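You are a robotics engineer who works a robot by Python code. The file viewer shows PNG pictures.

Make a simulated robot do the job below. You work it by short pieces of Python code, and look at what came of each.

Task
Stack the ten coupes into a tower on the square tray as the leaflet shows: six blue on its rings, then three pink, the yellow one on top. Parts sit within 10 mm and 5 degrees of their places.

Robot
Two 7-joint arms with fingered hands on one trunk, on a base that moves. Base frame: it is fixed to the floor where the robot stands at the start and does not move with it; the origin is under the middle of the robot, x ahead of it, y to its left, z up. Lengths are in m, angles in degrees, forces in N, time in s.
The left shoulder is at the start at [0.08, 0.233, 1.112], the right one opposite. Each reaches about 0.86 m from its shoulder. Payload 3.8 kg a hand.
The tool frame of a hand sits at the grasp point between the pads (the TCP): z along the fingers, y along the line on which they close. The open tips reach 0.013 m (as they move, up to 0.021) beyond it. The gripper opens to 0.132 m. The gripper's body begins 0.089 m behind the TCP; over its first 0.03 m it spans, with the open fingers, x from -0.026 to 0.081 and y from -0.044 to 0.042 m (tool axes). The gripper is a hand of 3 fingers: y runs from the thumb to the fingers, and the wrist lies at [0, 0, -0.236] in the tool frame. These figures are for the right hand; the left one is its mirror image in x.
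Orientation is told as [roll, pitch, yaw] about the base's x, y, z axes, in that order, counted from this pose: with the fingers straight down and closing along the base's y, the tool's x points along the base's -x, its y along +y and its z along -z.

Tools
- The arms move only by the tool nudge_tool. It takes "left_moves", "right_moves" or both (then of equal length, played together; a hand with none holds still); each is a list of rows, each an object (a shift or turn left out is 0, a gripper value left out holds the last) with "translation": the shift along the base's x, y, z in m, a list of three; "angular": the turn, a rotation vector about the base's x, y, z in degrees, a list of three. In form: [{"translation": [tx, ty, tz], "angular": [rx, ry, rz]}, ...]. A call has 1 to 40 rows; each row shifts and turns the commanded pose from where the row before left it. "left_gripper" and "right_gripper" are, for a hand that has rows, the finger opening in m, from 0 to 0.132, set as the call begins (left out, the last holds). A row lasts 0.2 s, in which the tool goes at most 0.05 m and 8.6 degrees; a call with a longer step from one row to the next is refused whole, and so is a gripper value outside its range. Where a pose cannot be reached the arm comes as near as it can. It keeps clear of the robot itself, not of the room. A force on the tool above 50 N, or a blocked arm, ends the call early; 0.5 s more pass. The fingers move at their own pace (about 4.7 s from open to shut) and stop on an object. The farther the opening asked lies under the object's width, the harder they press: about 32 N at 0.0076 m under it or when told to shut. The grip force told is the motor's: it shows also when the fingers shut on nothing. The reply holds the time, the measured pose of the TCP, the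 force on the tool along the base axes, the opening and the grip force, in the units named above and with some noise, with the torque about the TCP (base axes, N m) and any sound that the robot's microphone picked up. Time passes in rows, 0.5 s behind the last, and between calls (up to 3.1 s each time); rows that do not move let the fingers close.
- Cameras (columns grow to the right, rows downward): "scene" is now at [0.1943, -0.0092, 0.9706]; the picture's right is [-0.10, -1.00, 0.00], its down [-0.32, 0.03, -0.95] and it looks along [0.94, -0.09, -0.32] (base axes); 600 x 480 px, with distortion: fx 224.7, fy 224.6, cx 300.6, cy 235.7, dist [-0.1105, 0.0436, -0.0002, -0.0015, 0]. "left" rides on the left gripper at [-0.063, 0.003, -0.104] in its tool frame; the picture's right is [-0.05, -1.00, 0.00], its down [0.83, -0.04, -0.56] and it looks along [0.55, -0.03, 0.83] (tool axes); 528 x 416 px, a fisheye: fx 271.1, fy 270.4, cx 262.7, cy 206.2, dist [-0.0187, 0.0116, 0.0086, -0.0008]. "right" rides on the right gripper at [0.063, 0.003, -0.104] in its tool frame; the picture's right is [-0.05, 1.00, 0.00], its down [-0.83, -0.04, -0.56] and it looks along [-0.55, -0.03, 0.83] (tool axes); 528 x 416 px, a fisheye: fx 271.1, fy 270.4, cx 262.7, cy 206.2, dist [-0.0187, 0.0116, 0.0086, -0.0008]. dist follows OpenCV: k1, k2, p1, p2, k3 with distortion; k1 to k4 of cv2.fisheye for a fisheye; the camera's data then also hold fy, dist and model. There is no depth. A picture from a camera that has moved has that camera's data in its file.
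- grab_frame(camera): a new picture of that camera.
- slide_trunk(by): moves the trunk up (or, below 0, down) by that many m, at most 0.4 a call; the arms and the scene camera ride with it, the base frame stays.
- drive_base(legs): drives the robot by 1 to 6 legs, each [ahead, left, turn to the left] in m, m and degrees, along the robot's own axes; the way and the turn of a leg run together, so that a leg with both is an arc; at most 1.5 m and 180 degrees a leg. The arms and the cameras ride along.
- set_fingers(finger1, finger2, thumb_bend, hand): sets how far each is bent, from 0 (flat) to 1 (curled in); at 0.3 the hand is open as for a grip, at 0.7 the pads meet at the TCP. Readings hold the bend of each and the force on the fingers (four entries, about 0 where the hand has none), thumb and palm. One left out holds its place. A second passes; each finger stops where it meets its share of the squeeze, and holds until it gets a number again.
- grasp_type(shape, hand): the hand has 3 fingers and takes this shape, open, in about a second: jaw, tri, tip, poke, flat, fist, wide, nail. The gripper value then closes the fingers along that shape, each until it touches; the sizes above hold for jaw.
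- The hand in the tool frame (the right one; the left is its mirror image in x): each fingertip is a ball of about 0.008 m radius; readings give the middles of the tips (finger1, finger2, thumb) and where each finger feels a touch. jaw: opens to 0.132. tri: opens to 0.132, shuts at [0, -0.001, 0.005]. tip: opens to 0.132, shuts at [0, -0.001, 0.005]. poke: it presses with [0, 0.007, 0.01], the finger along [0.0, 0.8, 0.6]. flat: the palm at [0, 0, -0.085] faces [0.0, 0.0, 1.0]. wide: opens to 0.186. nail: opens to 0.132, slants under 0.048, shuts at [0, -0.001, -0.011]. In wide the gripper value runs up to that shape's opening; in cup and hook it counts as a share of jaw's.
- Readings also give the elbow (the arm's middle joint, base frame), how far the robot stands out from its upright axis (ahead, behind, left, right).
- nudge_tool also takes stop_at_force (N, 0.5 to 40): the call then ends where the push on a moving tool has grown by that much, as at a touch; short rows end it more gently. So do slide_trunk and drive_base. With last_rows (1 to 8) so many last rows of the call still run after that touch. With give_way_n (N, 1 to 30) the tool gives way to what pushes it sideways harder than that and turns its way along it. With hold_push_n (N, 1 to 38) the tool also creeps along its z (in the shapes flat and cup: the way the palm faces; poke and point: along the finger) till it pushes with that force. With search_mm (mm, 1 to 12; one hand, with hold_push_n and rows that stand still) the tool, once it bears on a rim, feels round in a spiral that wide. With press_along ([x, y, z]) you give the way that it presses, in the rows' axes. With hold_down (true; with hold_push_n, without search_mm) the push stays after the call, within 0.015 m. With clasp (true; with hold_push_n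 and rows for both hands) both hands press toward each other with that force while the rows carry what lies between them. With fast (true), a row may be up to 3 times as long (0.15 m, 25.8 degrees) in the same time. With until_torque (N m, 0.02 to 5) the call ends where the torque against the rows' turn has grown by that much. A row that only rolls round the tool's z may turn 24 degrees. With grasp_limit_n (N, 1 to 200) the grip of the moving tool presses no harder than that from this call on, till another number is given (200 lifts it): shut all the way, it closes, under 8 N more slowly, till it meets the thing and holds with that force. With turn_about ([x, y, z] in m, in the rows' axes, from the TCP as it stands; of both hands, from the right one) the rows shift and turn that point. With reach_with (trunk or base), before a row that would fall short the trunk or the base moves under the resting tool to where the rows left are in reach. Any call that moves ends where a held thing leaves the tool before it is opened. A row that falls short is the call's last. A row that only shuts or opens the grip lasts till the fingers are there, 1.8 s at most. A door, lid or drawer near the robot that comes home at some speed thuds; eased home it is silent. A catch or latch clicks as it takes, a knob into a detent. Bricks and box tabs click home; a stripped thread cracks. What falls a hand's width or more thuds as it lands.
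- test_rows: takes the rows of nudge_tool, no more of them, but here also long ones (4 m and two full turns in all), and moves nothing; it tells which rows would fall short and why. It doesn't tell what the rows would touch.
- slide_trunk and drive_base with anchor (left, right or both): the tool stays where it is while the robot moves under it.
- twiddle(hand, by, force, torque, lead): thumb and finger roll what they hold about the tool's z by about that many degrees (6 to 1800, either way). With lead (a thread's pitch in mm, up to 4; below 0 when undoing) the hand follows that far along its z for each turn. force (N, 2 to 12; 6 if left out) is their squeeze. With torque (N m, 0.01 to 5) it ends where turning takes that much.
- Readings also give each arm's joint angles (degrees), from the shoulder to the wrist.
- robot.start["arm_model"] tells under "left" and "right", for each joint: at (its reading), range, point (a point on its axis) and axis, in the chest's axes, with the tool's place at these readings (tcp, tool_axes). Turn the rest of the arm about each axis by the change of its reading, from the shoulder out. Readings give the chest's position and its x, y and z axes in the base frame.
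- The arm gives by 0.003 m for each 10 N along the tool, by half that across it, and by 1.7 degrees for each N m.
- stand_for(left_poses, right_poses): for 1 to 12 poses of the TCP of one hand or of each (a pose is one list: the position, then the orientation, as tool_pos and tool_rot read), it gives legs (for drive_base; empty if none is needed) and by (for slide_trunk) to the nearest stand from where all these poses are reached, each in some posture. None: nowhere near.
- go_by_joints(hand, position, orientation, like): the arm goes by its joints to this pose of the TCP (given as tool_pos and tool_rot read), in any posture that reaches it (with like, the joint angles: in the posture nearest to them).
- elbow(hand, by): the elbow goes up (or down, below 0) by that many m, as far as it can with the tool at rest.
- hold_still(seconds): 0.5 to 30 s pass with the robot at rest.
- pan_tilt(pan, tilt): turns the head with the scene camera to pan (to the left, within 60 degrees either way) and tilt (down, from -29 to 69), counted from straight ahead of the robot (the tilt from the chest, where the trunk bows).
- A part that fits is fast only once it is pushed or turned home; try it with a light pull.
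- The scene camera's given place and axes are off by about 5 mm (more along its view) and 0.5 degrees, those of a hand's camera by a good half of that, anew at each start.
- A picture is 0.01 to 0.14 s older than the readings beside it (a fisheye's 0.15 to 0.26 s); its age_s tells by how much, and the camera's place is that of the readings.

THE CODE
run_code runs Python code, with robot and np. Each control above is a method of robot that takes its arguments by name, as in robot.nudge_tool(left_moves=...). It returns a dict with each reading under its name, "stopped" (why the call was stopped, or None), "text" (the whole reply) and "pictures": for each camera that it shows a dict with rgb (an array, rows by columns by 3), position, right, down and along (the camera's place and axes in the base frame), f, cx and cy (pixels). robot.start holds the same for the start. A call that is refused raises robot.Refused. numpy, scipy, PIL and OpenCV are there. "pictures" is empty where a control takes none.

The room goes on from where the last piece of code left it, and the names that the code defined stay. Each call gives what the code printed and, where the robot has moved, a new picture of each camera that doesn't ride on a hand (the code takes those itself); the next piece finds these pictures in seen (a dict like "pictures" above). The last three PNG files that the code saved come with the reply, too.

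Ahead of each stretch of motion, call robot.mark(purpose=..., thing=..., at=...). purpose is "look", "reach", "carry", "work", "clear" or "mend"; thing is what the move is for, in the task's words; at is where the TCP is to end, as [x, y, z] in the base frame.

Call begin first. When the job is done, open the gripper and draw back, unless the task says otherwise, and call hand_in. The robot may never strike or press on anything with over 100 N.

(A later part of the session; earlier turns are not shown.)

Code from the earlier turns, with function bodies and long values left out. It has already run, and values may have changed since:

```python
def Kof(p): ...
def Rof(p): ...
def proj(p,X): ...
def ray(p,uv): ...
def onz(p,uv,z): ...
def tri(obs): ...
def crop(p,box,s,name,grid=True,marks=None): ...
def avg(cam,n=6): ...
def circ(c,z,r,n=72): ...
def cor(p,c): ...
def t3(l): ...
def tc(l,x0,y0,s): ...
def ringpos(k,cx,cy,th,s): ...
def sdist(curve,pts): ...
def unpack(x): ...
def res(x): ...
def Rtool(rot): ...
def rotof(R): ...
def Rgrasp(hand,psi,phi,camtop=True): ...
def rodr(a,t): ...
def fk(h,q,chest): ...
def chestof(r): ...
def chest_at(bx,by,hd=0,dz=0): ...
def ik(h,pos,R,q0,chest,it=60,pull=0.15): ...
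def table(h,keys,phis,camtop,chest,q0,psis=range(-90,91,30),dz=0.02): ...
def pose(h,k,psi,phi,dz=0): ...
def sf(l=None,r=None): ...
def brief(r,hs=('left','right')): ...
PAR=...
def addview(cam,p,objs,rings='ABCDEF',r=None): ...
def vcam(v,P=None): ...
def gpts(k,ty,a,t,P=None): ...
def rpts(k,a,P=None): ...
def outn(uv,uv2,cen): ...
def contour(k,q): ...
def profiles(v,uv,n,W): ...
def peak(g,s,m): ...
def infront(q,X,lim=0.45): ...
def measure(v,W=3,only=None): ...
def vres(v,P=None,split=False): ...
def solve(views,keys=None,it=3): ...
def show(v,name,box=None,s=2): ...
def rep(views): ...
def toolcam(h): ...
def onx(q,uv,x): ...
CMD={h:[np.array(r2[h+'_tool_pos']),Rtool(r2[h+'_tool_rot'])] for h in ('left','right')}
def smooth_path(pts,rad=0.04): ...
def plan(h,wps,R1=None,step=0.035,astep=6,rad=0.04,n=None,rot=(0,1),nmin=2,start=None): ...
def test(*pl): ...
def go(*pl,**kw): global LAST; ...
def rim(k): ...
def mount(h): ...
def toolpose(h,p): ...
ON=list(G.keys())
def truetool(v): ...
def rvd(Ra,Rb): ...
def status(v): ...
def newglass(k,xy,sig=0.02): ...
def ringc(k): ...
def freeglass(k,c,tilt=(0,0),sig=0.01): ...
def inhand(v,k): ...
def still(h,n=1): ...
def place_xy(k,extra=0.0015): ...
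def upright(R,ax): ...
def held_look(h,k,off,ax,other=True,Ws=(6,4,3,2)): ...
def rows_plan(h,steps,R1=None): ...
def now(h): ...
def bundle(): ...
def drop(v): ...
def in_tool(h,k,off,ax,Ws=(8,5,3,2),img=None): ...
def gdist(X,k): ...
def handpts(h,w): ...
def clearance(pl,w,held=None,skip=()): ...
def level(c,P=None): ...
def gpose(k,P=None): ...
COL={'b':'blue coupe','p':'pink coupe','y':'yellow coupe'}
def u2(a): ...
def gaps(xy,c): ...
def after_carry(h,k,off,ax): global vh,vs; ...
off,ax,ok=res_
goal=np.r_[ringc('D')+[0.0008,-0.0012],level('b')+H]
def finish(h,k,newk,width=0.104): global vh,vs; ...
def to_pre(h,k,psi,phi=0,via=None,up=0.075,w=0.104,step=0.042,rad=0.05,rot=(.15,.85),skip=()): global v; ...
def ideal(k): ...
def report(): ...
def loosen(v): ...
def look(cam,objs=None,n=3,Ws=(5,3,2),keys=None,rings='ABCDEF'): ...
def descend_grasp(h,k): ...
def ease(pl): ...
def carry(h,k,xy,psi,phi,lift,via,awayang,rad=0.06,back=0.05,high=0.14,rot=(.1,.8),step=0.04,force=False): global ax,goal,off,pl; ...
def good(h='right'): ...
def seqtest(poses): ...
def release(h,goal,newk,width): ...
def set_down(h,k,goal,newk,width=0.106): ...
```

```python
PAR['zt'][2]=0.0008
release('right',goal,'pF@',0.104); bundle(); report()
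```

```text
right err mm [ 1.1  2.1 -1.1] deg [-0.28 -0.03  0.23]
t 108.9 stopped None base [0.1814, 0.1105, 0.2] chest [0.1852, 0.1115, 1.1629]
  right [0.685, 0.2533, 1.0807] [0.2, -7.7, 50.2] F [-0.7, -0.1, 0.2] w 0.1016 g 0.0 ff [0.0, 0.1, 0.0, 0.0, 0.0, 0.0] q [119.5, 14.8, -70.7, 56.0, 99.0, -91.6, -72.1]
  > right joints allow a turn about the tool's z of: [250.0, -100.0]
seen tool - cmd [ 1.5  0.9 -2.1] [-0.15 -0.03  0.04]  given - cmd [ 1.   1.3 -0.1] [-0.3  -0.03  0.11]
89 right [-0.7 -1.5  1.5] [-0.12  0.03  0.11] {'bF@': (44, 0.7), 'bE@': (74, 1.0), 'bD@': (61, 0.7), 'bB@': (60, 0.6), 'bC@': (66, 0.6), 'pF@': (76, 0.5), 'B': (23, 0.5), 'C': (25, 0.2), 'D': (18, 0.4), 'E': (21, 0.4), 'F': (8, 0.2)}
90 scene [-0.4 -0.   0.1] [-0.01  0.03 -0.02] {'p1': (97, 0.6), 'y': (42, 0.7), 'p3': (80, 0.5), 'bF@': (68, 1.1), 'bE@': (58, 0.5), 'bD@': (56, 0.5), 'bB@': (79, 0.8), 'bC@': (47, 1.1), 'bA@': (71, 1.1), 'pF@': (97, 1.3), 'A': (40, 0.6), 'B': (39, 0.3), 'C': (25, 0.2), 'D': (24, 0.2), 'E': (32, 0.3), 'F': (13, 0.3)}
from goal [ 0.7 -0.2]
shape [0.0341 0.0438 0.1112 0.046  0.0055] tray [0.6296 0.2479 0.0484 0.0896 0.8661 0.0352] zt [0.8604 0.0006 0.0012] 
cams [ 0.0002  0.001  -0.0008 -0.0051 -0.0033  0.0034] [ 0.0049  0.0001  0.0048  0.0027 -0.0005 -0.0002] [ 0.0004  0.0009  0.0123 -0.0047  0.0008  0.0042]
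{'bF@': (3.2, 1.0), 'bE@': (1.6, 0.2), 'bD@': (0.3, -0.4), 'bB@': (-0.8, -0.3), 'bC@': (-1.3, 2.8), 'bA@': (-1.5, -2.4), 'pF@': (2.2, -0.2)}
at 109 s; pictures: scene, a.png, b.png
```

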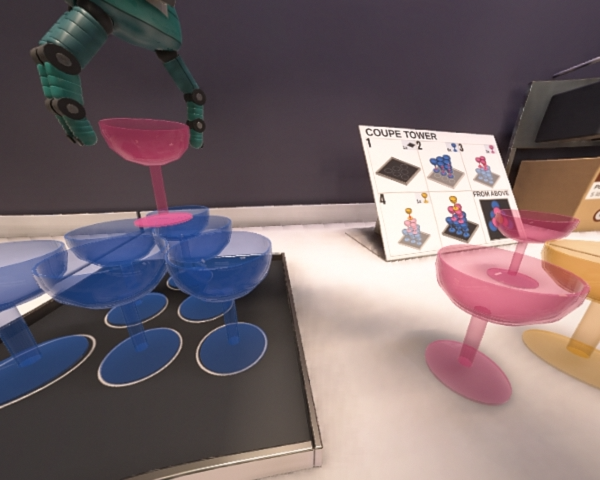

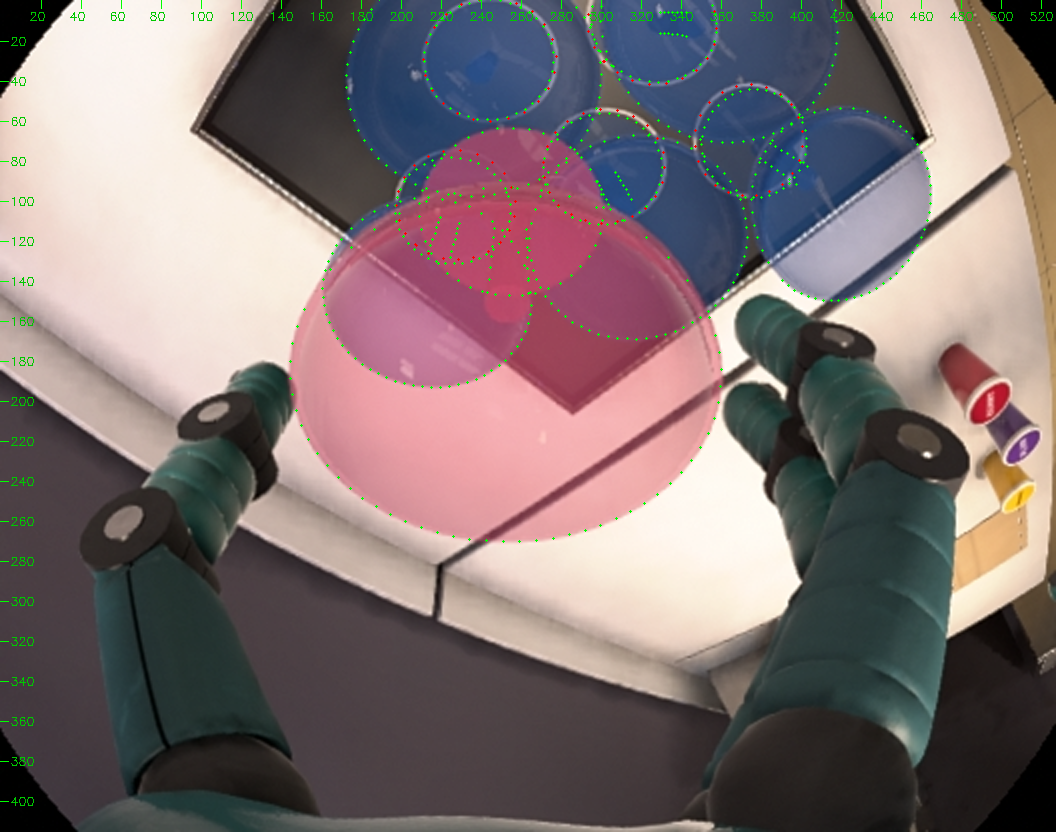

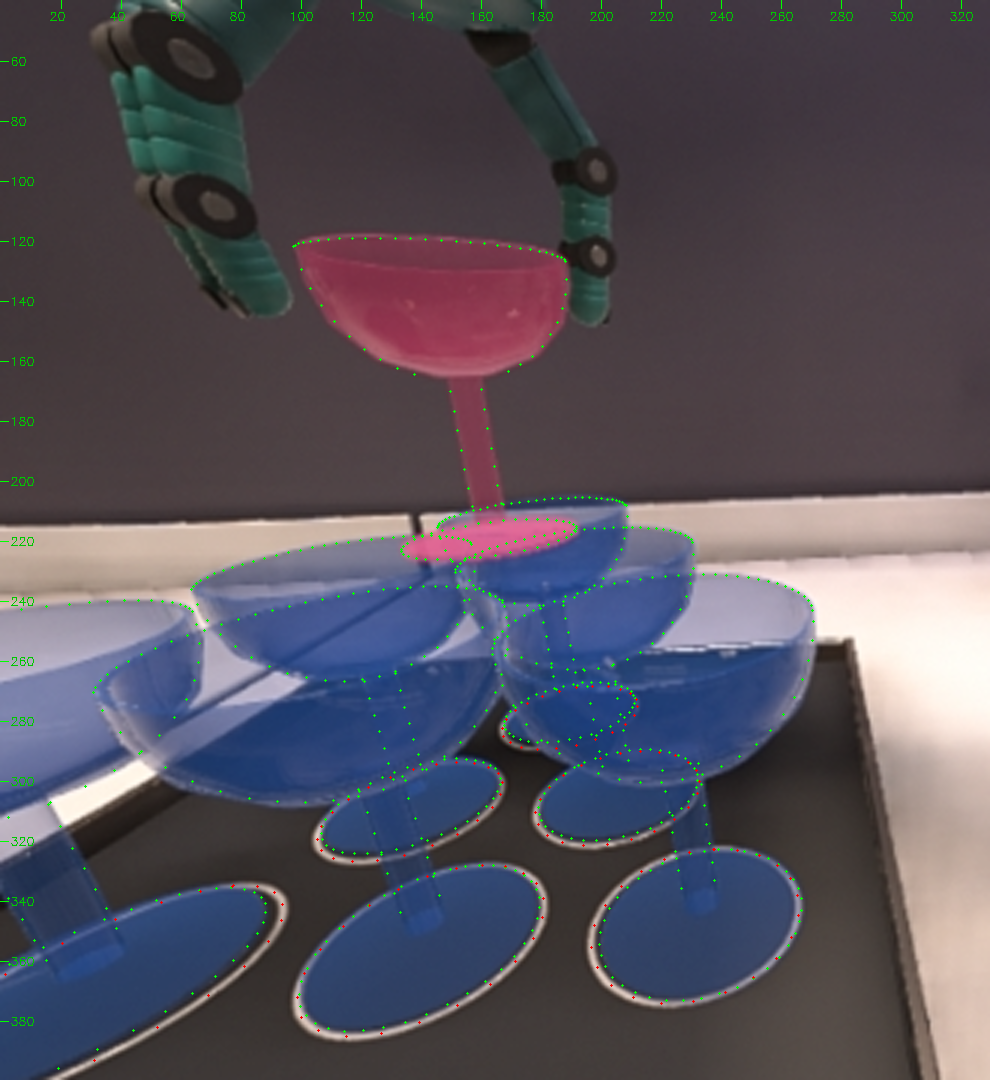

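```python
to_pre('right','p3',0,phi=0,up=0.078,via=[np.array([0.675,0.12,1.158])],rad=[.042,.08,.05],step=0.04)
```

```text
pF@:9 pF@:10 pF@:27 pF@:51 pF@:57 pF@:58 pF@:67 pF@:87 pF@:114 pF@:144 p1:149 p1:137 p3:114 p3:94 p3:84 p3:74 p3:55 p3:35 p3:23
every row is in reach
right fingertips at the last pose, as now bent (base frame): [[0.671, -0.234, 0.997], [0.695, -0.233, 0.996], [0.683, -0.354, 0.998]]
right err mm [ 1.   1.7 -2.8] deg [ 0.   0.3 -0.1]
t 113.2 stopped None base [0.1814, 0.1105, 0.2] chest [0.1848, 0.1114, 1.1634]
  right [0.6823, -0.2929, 1.0009] [0.0, 0.3, -0.1] F [-0.6, -0.4, 0.3] w 0.1017 g 0.1 ff [0.0, 0.0, 0.0, 0.0, 0.0, 0.0] q [91.7, 83.6, -72.8, 87.7, 100.7, -90.2, -64.7]
  > right joints allow a turn about the tool's z of: [240.0, -100.0]
shape [0.0341 0.0438 0.1112 0.0459 0.0055] tray [0.6296 0.248  0.0485 0.0896 0.8661 0.0352] zt [0.8604 0.0006 0.0013] 
cams [ 0.0002  0.001  -0.0008 -0.0052 -0.0032  0.0034] [ 0.0048  0.0001  0.0048  0.0027 -0.0004 -0.0003] [ 0.0004  0.0009  0.0123 -0.0048  0.0007  0.0041]
seen tool - cmd [ 1.9  1.1 -1.9] [-0.03  0.42  0.05]  given - cmd [ 1.5  2.5 -1.8] [-0.04  0.41  0.01]
91 right [-1.5  0.4  0.3] [ 0.01  0.03 -0.02] {'p1': (12, 0.6), 'p3': (90, 0.5)}
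92 scene [-0.  -0.2  0.1] [-0.03 -0.   -0.  ] {'p1': (98, 0.5), 'y': (41, 0.6), 'p3': (78, 0.8), 'bF@': (67, 1.0), 'bE@': (63, 0.6), 'bD@': (58, 0.6), 'bB@': (72, 0.8), 'bC@': (48, 1.0), 'bA@': (71, 0.9), 'pF@': (100, 0.9), 'A': (40, 0.3), 'B': (39, 0.4), 'C': (26, 0.1), 'D': (25, 0.2), 'E': (32, 0.2), 'F': (13, 0.3)}
[ 0.6824 -0.2936  0.9716]
{'bF@': (3.2, 1.0), 'bE@': (1.7, 0.2), 'bD@': (0.3, -0.4), 'bB@': (-0.8, -0.3), 'bC@': (-1.3, 2.8), 'bA@': (-1.5, -2.4), 'pF@': (2.1, -0.4)}
at 113 s; pictures: scene, a.png
```

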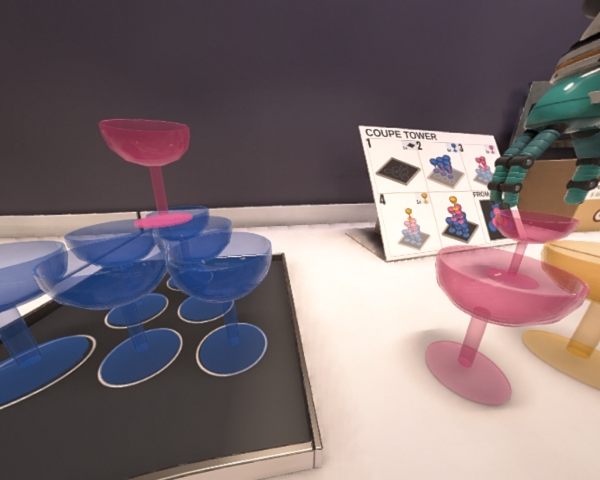

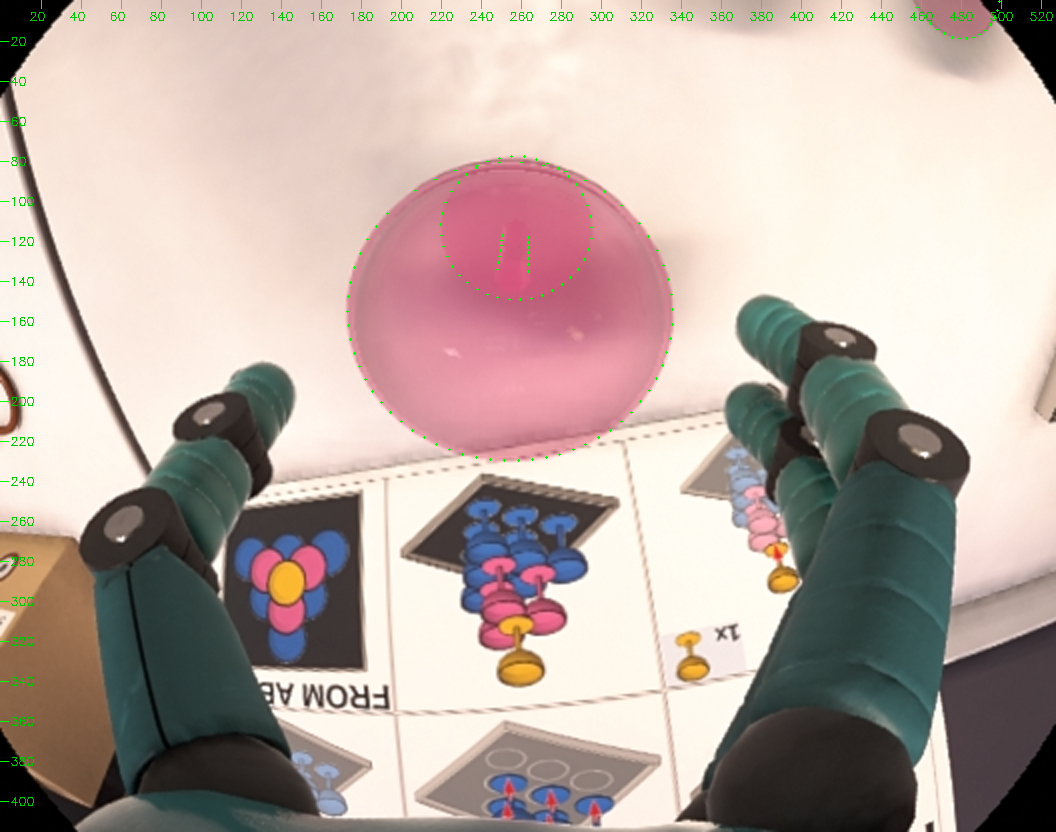

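```python
res_=descend_grasp('right','p3')
if good():
    carry('right','p3',ideal('pC@')+[-0.0006,0.0011],-12,0,0.16,[np.array([0.574,0.17,1.125])],185,back=0.033,high=0.042,rad=[.11,.07,.025],step=0.038)
```

```text
in tool [ 0.6 -0.1 30.2] tilt [-0.01  0.06] n 94 res 0.45
right err mm [ 1.1  3.3 -0.9] deg [ 0.   0.3 -0.1]
t 114.6 stopped None base [0.1814, 0.1105, 0.2] chest [0.1848, 0.1115, 1.1634]
  right [0.6817, -0.2915, 0.9646] [0.0, 0.3, -0.1] F [0.1, 1.0, 0.8] w 0.1017 g 0.0 ff [0.0, 0.1, 0.1, 0.0, 0.0, 0.0] q [87.6, 83.0, -73.4, 88.9, 99.0, -85.7, -64.2]
  > right joints allow a turn about the tool's z of: [230.0, -100.0]
in tool [-0.7  0.7 -8. ] tilt [-0.02 -0.  ] n 92 res 0.42
right err mm [ 1.1  3.3 -0.8] deg [ 0.   0.3 -0.1]
t 116.5 stopped None base [0.1814, 0.1104, 0.2] chest [0.1848, 0.1114, 1.1634]
  right [0.6817, -0.2915, 0.9647] [0.0, 0.3, -0.1] F [0.4, -0.6, -0.3] w 0.0773 g 5.7 ff [3.1, 2.6, 0.1, 0.1, 5.5, 0.0] q [87.6, 83.0, -73.3, 88.9, 99.0, -85.7, -64.3]
  > right joints allow a turn about the tool's z of: [230.0, -100.0]
[[0.0124, 0.0462, 0.0055], [-0.0119, 0.045, 0.0045], [-0.0006, -0.0497, 0.0043]] [[0.0106, 0.0393, 0.0039], [-0.0098, 0.039, 0.0033], [0.0016, -0.043, -0.0037]]
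in tool [-0.6 -0.2 -8.5] tilt [0.13 0.06] n 79 res 0.69
gaps {'pF@': 5.1}
leaflet:89 leaflet:91 y:99 y:93 y:83 y:74 y:68 y:66 p1:66 p1:56 p1:53 p1:54 p1:58 bA@:48 bA@:44 bA@:44 bA@:44 pF@:43 pF@:38 pF@:37 pF@:25 pF@:15
every row is in reach
right fingertips at the last pose, as now bent (base frame): [[0.592, 0.341, 1.093], [0.615, 0.335, 1.093], [0.583, 0.244, 1.094]]
right err mm [ 1.1  0.8 -1.5] deg [-0.15 -0.07  0.  ]
t 121.8 stopped None base [0.1814, 0.1105, 0.2] chest [0.1845, 0.1114, 1.1638]
  right [0.5935, 0.2924, 1.0973] [-0.1, 0.1, -12.0] F [1.3, -0.6, 0.3] w 0.0772 g 5.6 ff [3.5, 3.0, 0.0, 0.0, 6.0, 0.1] q [127.3, 8.4, -74.1, 57.3, 109.5, -96.0, -0.4]
  > right joints allow a turn about the tool's z of: [180.0, -170.0]
seen tool - cmd [ 0.6  0.  -2.3] [-0.02 -0.    0.05]  given - cmd [ 0.5 -0.8 -2.1] [-0.06 -0.03 -0.  ]
96 right [ 0.7 -0.2  0.1] [ 0.04  0.05 -0.04] {'p1': (74, 0.4), 'y': (13, 1.3), 'bF@': (17, 0.9), 'bE@': (26, 0.7), 'bD@': (20, 1.4), 'bB@': (47, 1.0), 'bC@': (77, 0.7), 'bA@': (56, 0.7), 'pF@': (94, 0.6), 'p3h': (72, 0.7), 'A': (15, 0.3), 'B': (21, 1.2), 'C': (23, 1.0)}
97 scene [-0.1 -0.1  0.1] [-0.03  0.   -0.01] {'p1': (98, 0.6), 'y': (43, 0.6), 'bF@': (68, 1.0), 'bE@': (50, 1.2), 'bD@': (55, 0.5), 'bB@': (68, 0.8), 'bC@': (39, 1.1), 'bA@': (72, 0.8), 'pF@': (100, 0.9), 'p3h': (45, 0.7), 'A': (38, 0.4), 'B': (34, 0.4), 'C': (24, 0.2), 'D': (22, 0.3), 'E': (22, 0.3), 'F': (13, 0.3)}
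rim [0.5933 0.2917 1.1051] foot [0.5935 0.2909 0.9939] tilt [-0.4557 -0.1007] in hand (array([-0.0003,  0.0002, -0.0086]), array([ 0.0068,  0.0077, -0.9999]))
goal [0.6011 0.2925 1.0905]
at 122 s; pictures: scene, a.png, b.png
```

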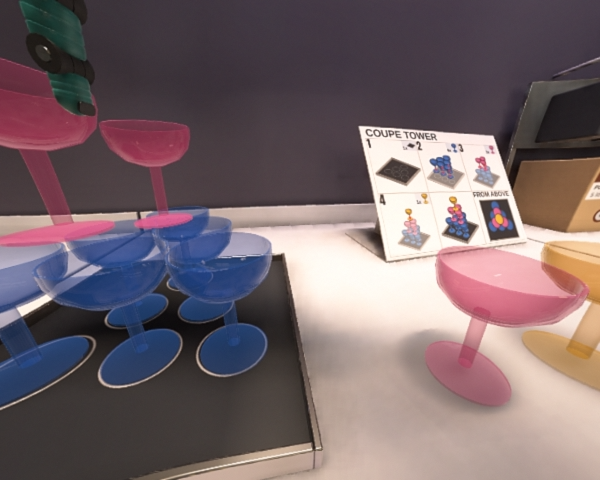

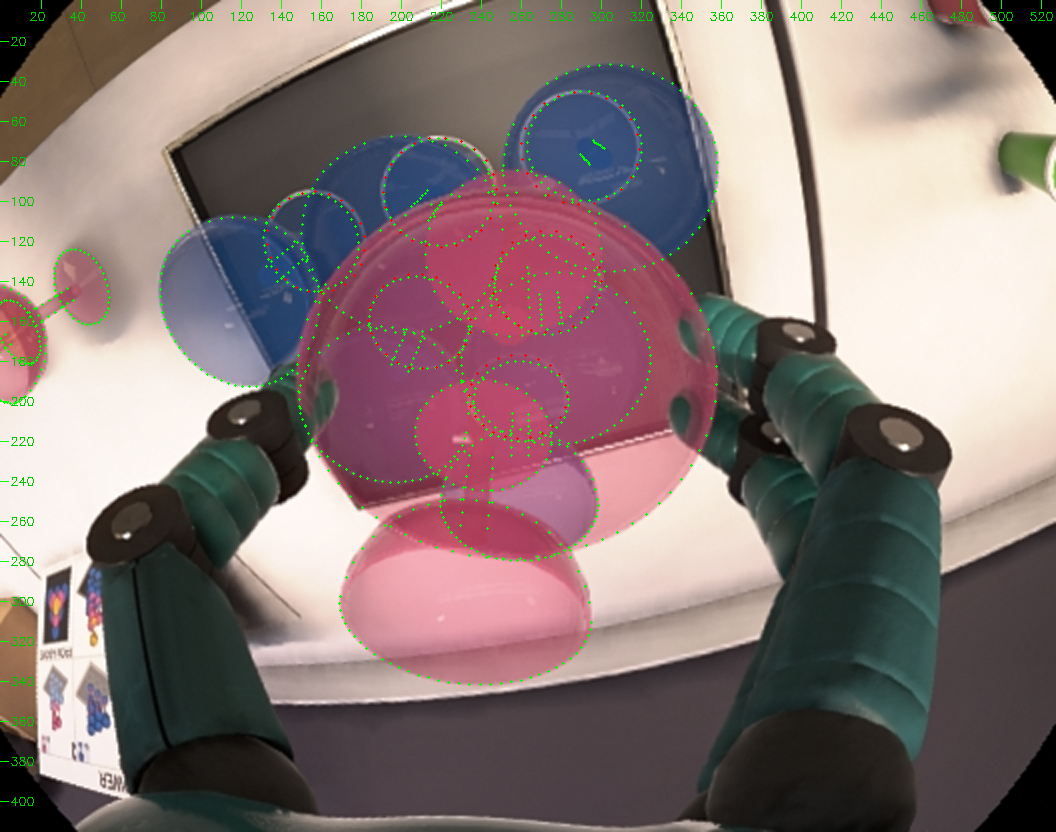

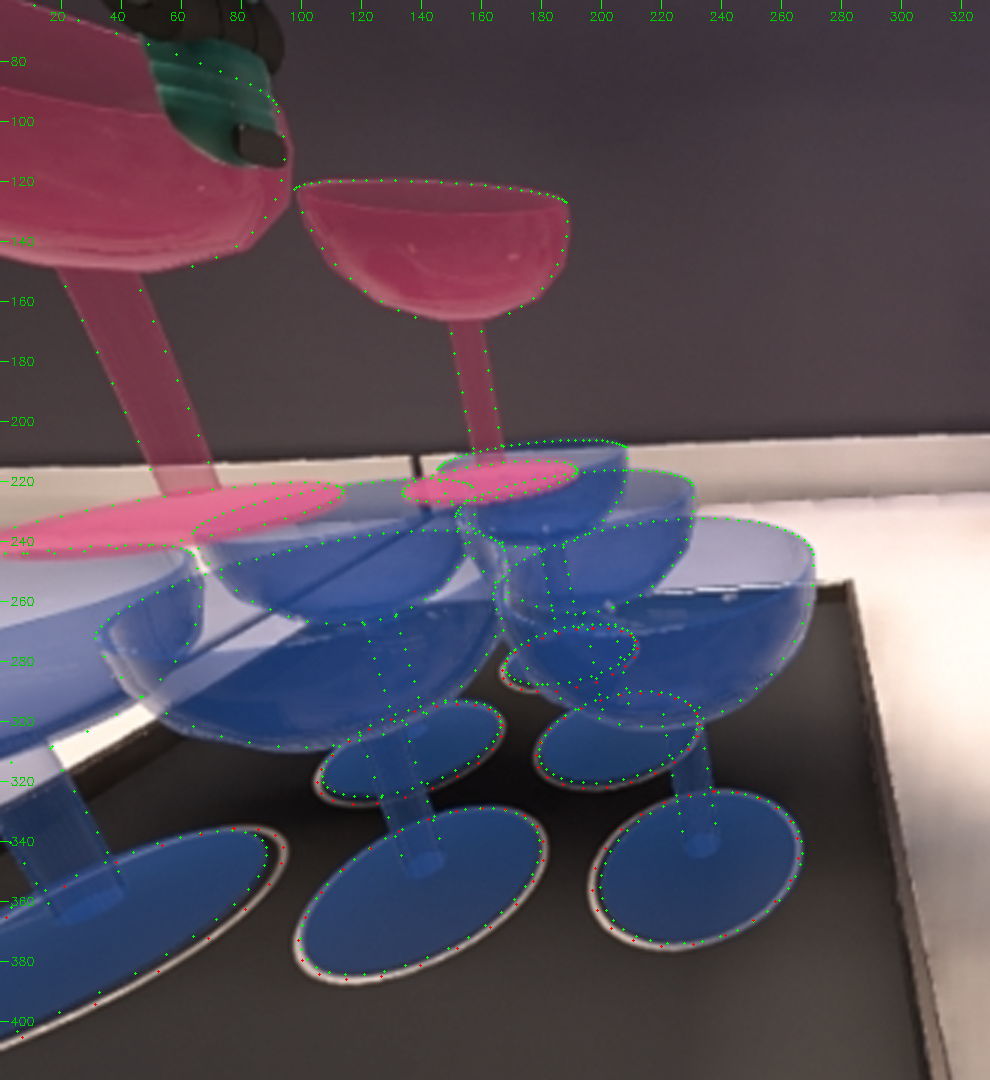

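```python
finish('right','p3h','pC@'); report()
```

```text
seen tool - cmd [ 0.6 -0.  -2.3] [-0.01  0.01  0.05]  given - cmd [ 0.5 -0.8 -2.1] [-0.06 -0.03 -0.  ]
98 right [ 0.7 -0.1  0.1] [ 0.05  0.06 -0.03] {'p1': (75, 0.4), 'y': (12, 0.7), 'bF@': (16, 0.8), 'bE@': (26, 0.6), 'bD@': (17, 1.2), 'bB@': (49, 1.0), 'bC@': (78, 0.7), 'bA@': (56, 0.6), 'pF@': (91, 0.6), 'p3h': (74, 0.7), 'A': (15, 0.3), 'B': (20, 1.2), 'C': (23, 1.0)}
99 scene [-0.1 -0.1  0.1] [-0.03  0.   -0.01] {'p1': (96, 0.5), 'y': (42, 0.6), 'bF@': (73, 0.9), 'bE@': (51, 1.1), 'bD@': (51, 0.5), 'bB@': (68, 0.8), 'bC@': (40, 1.1), 'bA@': (72, 0.9), 'pF@': (100, 0.9), 'p3h': (43, 0.6), 'A': (38, 0.4), 'B': (34, 0.4), 'C': (24, 0.1), 'D': (23, 0.3), 'E': (22, 0.2), 'F': (13, 0.3)}
rim [0.5934 0.2917 1.1051] foot [0.5935 0.2909 0.9939] tilt [-0.4151 -0.0956] in hand (array([-0.0003,  0.0002, -0.0086]), array([ 0.0067,  0.0071, -1.    ]))
goal [0.6011 0.2925 1.0905]
right err mm [1.5 0.9 1.3] deg [-0.06 -0.09  0.  ]
t 124.3 stopped stopped in row 10 (right hand): the force on the tool changed by as much as was asked; the commanded pose now lies on the row's line, as far along as the tool got base [0.1814, 0.1105, 0.2] chest [0.1844, 0.1114, 1.1638]
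  right [0.6015, 0.2937, 1.0821] [0.0, 0.1, -12.0] F [-0.5, -0.8, 0.1] w 0.0772 g 5.3 ff [3.4, 2.9, 0.0, 0.0, 6.1, 0.0] q [125.9, 7.5, -74.7, 56.0, 108.3, -95.2, -1.6]
  > right joints allow a turn about the tool's z of: [180.0, -170.0]
  > stopped in row 10 (right hand): the force on the tool changed by as much as was asked; the commanded pose now lies on the row's line, as far along as the tool got
moved [  9.8   2.4 -14. ] expected [  7.6   1.2 -14.6]
right err mm [-0.8 -0.2 -0.8] deg [-0.15 -0.07  0.  ]
t 125.6 stopped None base [0.1814, 0.1105, 0.2] chest [0.1845, 0.1115, 1.1638]
  right [0.6014, 0.2938, 1.0819] [-0.1, 0.1, -12.0] F [0.5, 0.1, -0.4] w 0.1018 g 0.1 ff [0.1, 0.0, 0.1, 0.0, 0.1, 0.1] q [125.9, 7.5, -74.7, 56.0, 108.3, -95.2, -1.6]
  > right joints allow a turn about the tool's z of: [180.0, -170.0]
seen tool - cmd [-0.9 -0.9 -1.2] [-0.06 -0.09 -0.04]  given - cmd [ 0.4 -0.7 -0.2] [ 0.04 -0.05  0.  ]
100 right [-0.3 -1.7  0.1] [-0.07 -0.1  -0.01] {'p1': (61, 0.4), 'y': (5, 1.7), 'bF@': (29, 0.7), 'bE@': (24, 0.6), 'bD@': (24, 1.0), 'bB@': (66, 1.4), 'bC@': (67, 0.7), 'bA@': (66, 0.6), 'pF@': (94, 0.7), 'pC@': (79, 0.6), 'A': (17, 0.4), 'B': (21, 0.8), 'C': (26, 0.8)}
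101 scene [-0.2 -0.2  0.1] [-0.04  0.03 -0.01] {'p1': (93, 0.5), 'y': (42, 0.6), 'bF@': (67, 1.2), 'bE@': (59, 0.6), 'bD@': (58, 0.6), 'bB@': (66, 0.8), 'bC@': (43, 1.1), 'bA@': (75, 0.9), 'pF@': (88, 0.9), 'pC@': (66, 1.5), 'A': (38, 0.4), 'B': (37, 0.3), 'C': (24, 0.2), 'D': (23, 0.3), 'E': (23, 0.2), 'F': (13, 0.4)}
from goal [0.9 0.2]
{'bF@': (3.2, 1.0), 'bE@': (1.7, 0.2), 'bD@': (0.3, -0.4), 'bB@': (-0.8, -0.3), 'bC@': (-1.3, 2.8), 'bA@': (-1.5, -2.4), 'pF@': (2.1, -0.4), 'pC@': (0.3, 1.3)}
at 126 s; pictures: scene, a.png, b.png
```

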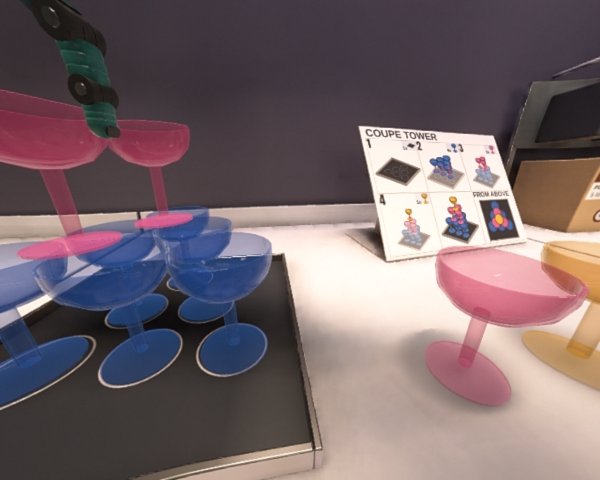

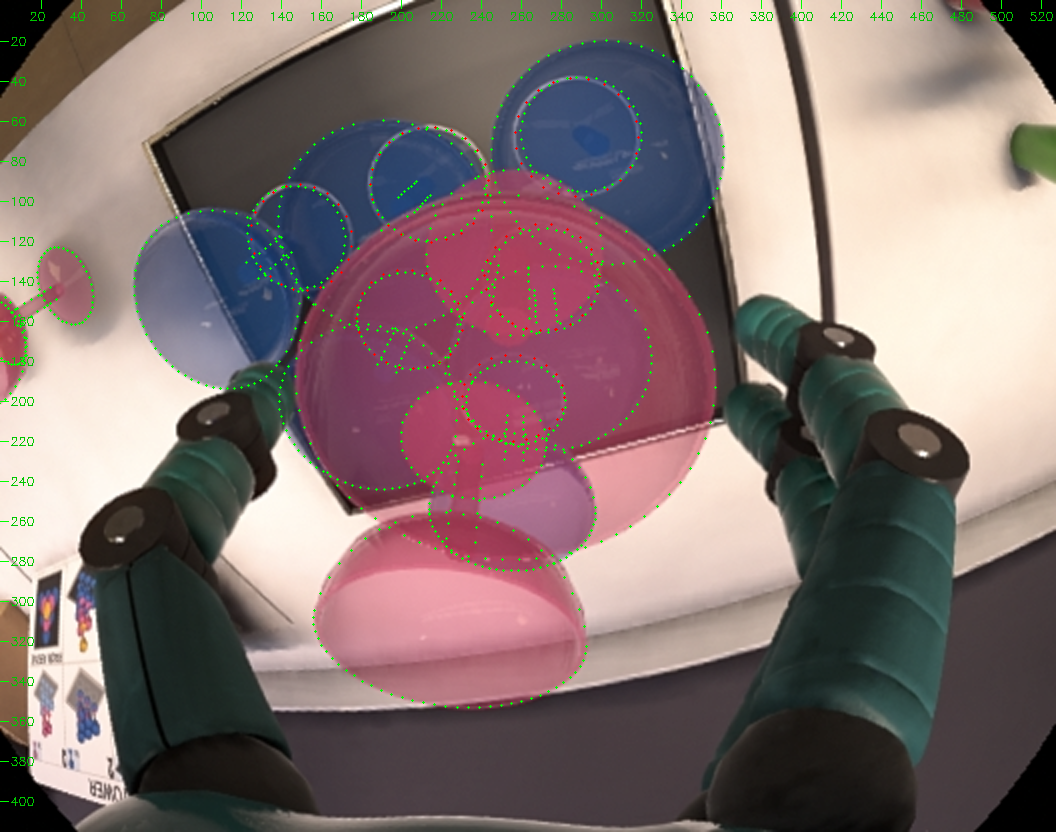

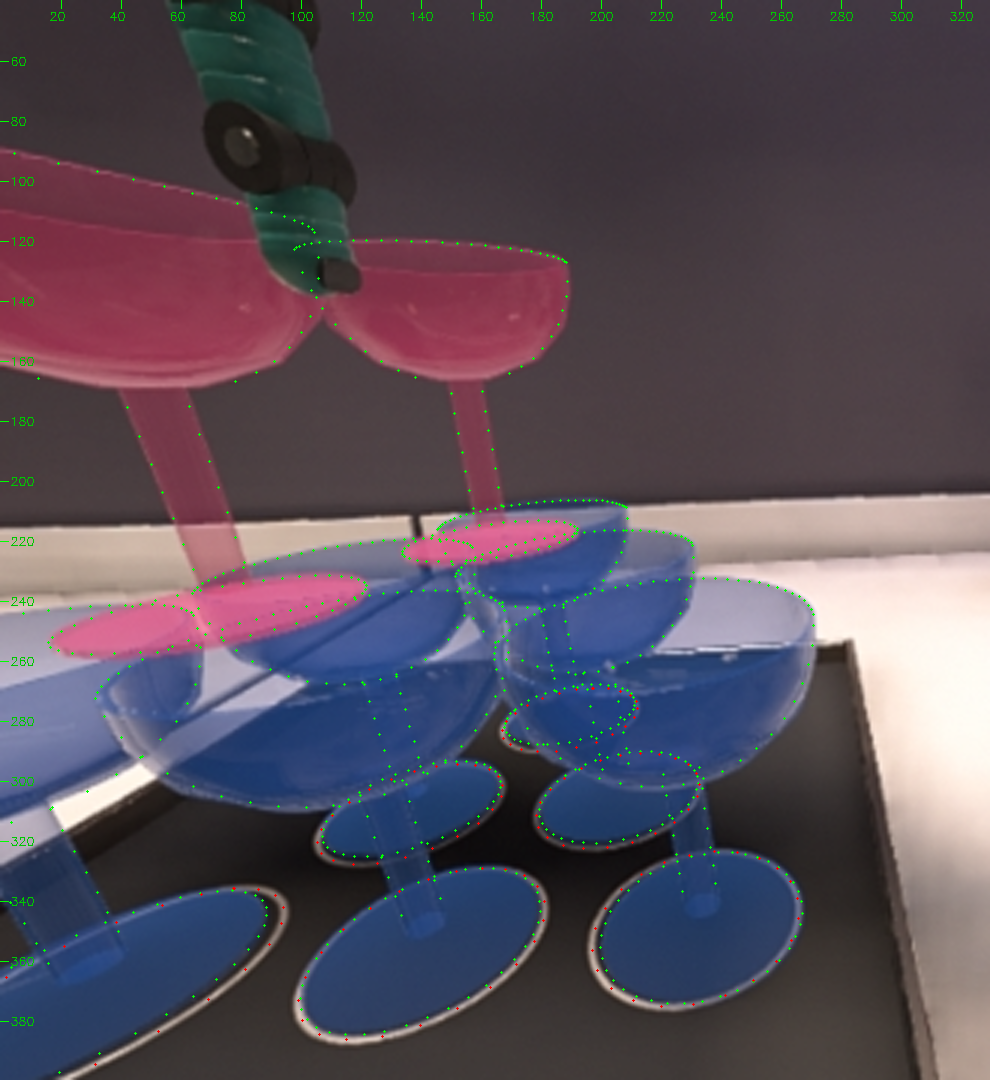

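```python
to_pre('right','p1',55,phi=0,up=0.075,via=[np.array([0.59,0.16,1.155])],rad=[.04,.07,.05],step=0.036,rot=(.17,.9))
```

```text
pC@:8 pC@:9 pC@:22 pC@:43 pC@:52 pC@:51 pC@:48 pC@:50 pC@:62 pC@:83 head:89 head:80 head:75 head:75 p1:73 p1:51 p1:33 p1:24
every row is in reach
right fingertips at the last pose, as now bent (base frame): [[0.476, -0.045, 0.998], [0.489, -0.025, 0.998], [0.581, -0.104, 1.0]]
right err mm [-1.4  2.7 -0.7] deg [ 0.16 -0.11  0.1 ]
t 129.6 stopped None base [0.1814, 0.1105, 0.2] chest [0.1844, 0.1114, 1.1639]
  right [0.5311, -0.0669, 1.0031] [0.0, -0.2, 55.1] F [0.1, 0.0, 0.4] w 0.1019 g 0.1 ff [0.0, 0.0, 0.0, 0.1, 0.0, 0.1] q [91.0, 71.6, -59.9, 130.5, 101.4, -93.3, -64.7]
  > right joints allow a turn about the tool's z of: [240.0, -110.0]
shape [0.0341 0.0438 0.1112 0.046  0.0056] tray [0.6295 0.2479 0.0483 0.0895 0.8662 0.0352] zt [0.8605 0.0006 0.0014] 
cams [ 0.0003  0.0011 -0.0008 -0.0053 -0.0032  0.0036] [ 0.0048  0.      0.0047  0.0027 -0.0004 -0.0001] [ 0.0004  0.0009  0.0122 -0.0048  0.0009  0.0041]
seen tool - cmd [-0.4  0.2  5.3] [ 0.2  -0.14  0.31]  given - cmd [-2.3  1.3 -1.4] [ 0.13 -0.1   0.16]
102 right [-2.3  3.8 -5.4] [-0.08  0.1  -0.12] {'p1': (86, 0.7), 'y': (49, 0.5), 'bF@': (89, 0.5), 'bE@': (60, 1.0), 'bD@': (66, 0.7), 'bB@': (44, 0.7), 'bC@': (17, 0.7), 'bA@': (52, 1.9), 'pF@': (46, 0.7), 'pC@': (11, 1.8), 'A': (38, 1.0), 'B': (25, 0.5), 'C': (6, 0.3), 'D': (36, 0.5), 'F': (38, 0.7)}
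103 scene [-0.2 -0.2  0.1] [-0.04  0.02 -0.01] {'p1': (74, 0.6), 'y': (36, 1.1), 'bF@': (62, 1.0), 'bE@': (52, 0.4), 'bD@': (57, 0.6), 'bB@': (68, 0.9), 'bC@': (40, 1.0), 'bA@': (71, 1.1), 'pF@': (92, 0.7), 'pC@': (75, 1.1), 'A': (40, 0.4), 'B': (38, 0.3), 'C': (25, 0.2), 'D': (25, 0.2), 'E': (29, 0.2), 'F': (12, 0.4)}
[ 0.5331 -0.0707  0.9717]
{'bF@': (3.3, 1.0), 'bE@': (1.7, 0.3), 'bD@': (0.4, -0.4), 'bB@': (-0.8, -0.3), 'bC@': (-1.2, 2.9), 'bA@': (-1.5, -2.4), 'pF@': (2.2, -0.5), 'pC@': (0.4, 1.2)}
at 130 s; pictures: scene, a.png
```

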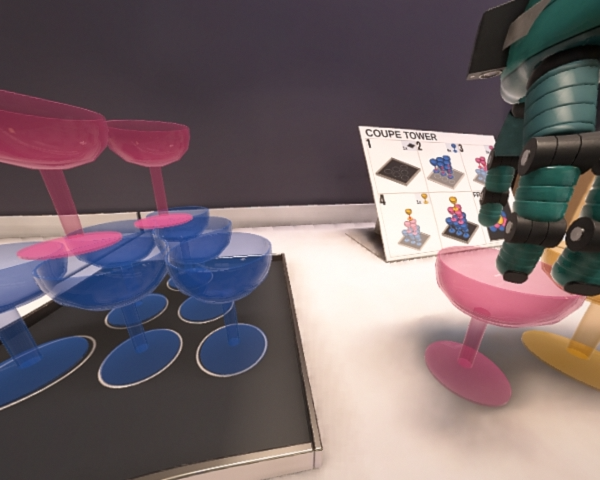

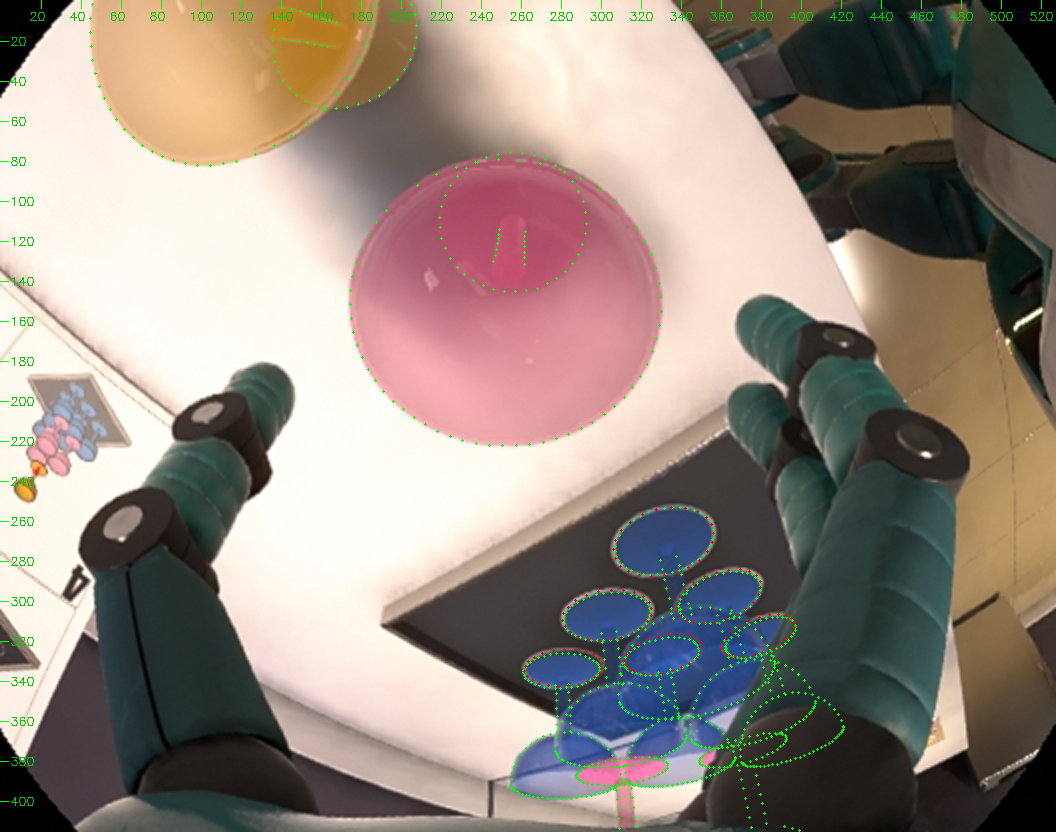

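```python
res_=descend_grasp('right','p1')
if good():
    carry('right','p1',ideal('pA@')+[-0.0006,-0.0013],63,0,0.16,[],245,back=0.028,high=0.042,rad=[.09,.025],step=0.033)
```

```text
in tool [ 1.  -1.6 37.2] tilt [-0.23 -0.28] n 87 res 0.48
right err mm [-1.8  0.4 -0.8] deg [ 0.16 -0.11  0.1 ]
t 131.0 stopped None base [0.1814, 0.1105, 0.2] chest [0.1843, 0.1114, 1.1639]
  right [0.5319, -0.0709, 0.9642] [0.0, -0.2, 55.1] F [-0.4, 1.0, 0.0] w 0.1019 g 0.0 ff [0.1, 0.0, 0.0, 0.0, 0.1, 0.1] q [86.2, 70.9, -62.4, 131.4, 95.1, -90.4, -65.0]
  > right joints allow a turn about the tool's z of: [230.0, -100.0]
in tool [-2.2  0.9 -8.6] tilt [-0.08 -0.21] n 80 res 0.42
right err mm [-1.2 -0.1 -1.7] deg [ 0.16 -0.11  0.1 ]
t 133.0 stopped None base [0.1814, 0.1105, 0.2] chest [0.1844, 0.1115, 1.1639]
  right [0.5326, -0.0688, 0.9634] [0.0, -0.2, 55.1] F [0.4, -0.2, 0.7] w 0.0773 g 6.1 ff [3.3, 3.1, 0.0, 0.0, 6.3, 0.0] q [86.4, 70.5, -62.5, 131.3, 95.1, -90.5, -64.7]
  > right joints allow a turn about the tool's z of: [230.0, -100.0]
[[0.0123, 0.0449, 0.0054], [-0.012, 0.0455, 0.0048], [0.0, -0.0489, 0.0045]] [[0.0098, 0.0404, 0.0044], [-0.0104, 0.0407, 0.0038], [0.0005, -0.0443, -0.005]]
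in tool [ 0.3 -0.3 -9. ] tilt [-0.21 -0.  ] n 70 res 0.45
gaps {'pF@': 4.9, 'pC@': 4.5}
y:35 y:36 y:45 y:47 y:49 y:64 head:93 bA@:71 bA@:50 bA@:44 bA@:44 bA@:44 pF@:38 pF@:20 pF@:12
every row is in reach
right fingertips at the last pose, as now bent (base frame): [[0.556, 0.206, 1.092], [0.566, 0.228, 1.092], [0.646, 0.174, 1.093]]
right err mm [ 0.1  0.9 -1.1] deg [ 0.01 -0.12 -0.  ]
t 136.7 stopped None base [0.1814, 0.1105, 0.2] chest [0.1849, 0.1117, 1.1646]
  right [0.6032, 0.1968, 1.0962] [0.1, 0.0, 63.0] F [0.3, 0.0, -0.6] w 0.0764 g 5.5 ff [3.4, 3.0, 0.1, 0.0, 6.1, 0.1] q [118.5, 25.1, -68.4, 79.6, 105.3, -99.0, -70.5]
  > right joints allow a turn about the tool's z of: [270.0, -100.0]
seen tool - cmd [-0.4 -0.2 -0.9] [-0.04 -0.12 -0.07]  given - cmd [-0.9 -1.4 -0.8] [-0.   -0.19 -0.1 ]
107 right [0.  1.1 0.8] [ 0.06  0.06 -0.  ] {'bF@': (8, 0.6), 'bE@': (30, 1.0), 'bD@': (9, 1.1), 'bB@': (26, 0.8), 'bC@': (7, 0.4), 'bA@': (65, 0.7), 'pF@': (88, 0.6), 'pC@': (68, 0.6), 'p1h': (72, 0.6), 'A': (24, 0.3), 'B': (9, 0.6)}
108 scene [-0.3 -0.2  0.1] [-0.04  0.03 -0.02] {'y': (47, 0.6), 'bF@': (52, 0.9), 'bE@': (57, 0.4), 'bD@': (50, 0.6), 'bB@': (68, 0.9), 'bC@': (41, 0.9), 'bA@': (66, 0.9), 'pF@': (58, 0.6), 'pC@': (63, 1.2), 'p1h': (59, 1.0), 'A': (37, 0.5), 'B': (37, 0.3), 'C': (24, 0.2), 'D': (19, 0.4), 'E': (26, 0.2), 'F': (13, 0.2)}
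rim [0.6028 0.1952 1.1054] foot [0.6031 0.195  0.9942] tilt [-0.1259 -0.1336] in hand (array([ 0.0004, -0.0002, -0.009 ]), array([-0.0002,  0.0044, -1.    ]))
goal [0.6052 0.2006 1.0906]
at 137 s; pictures: scene, a.png, b.png
```

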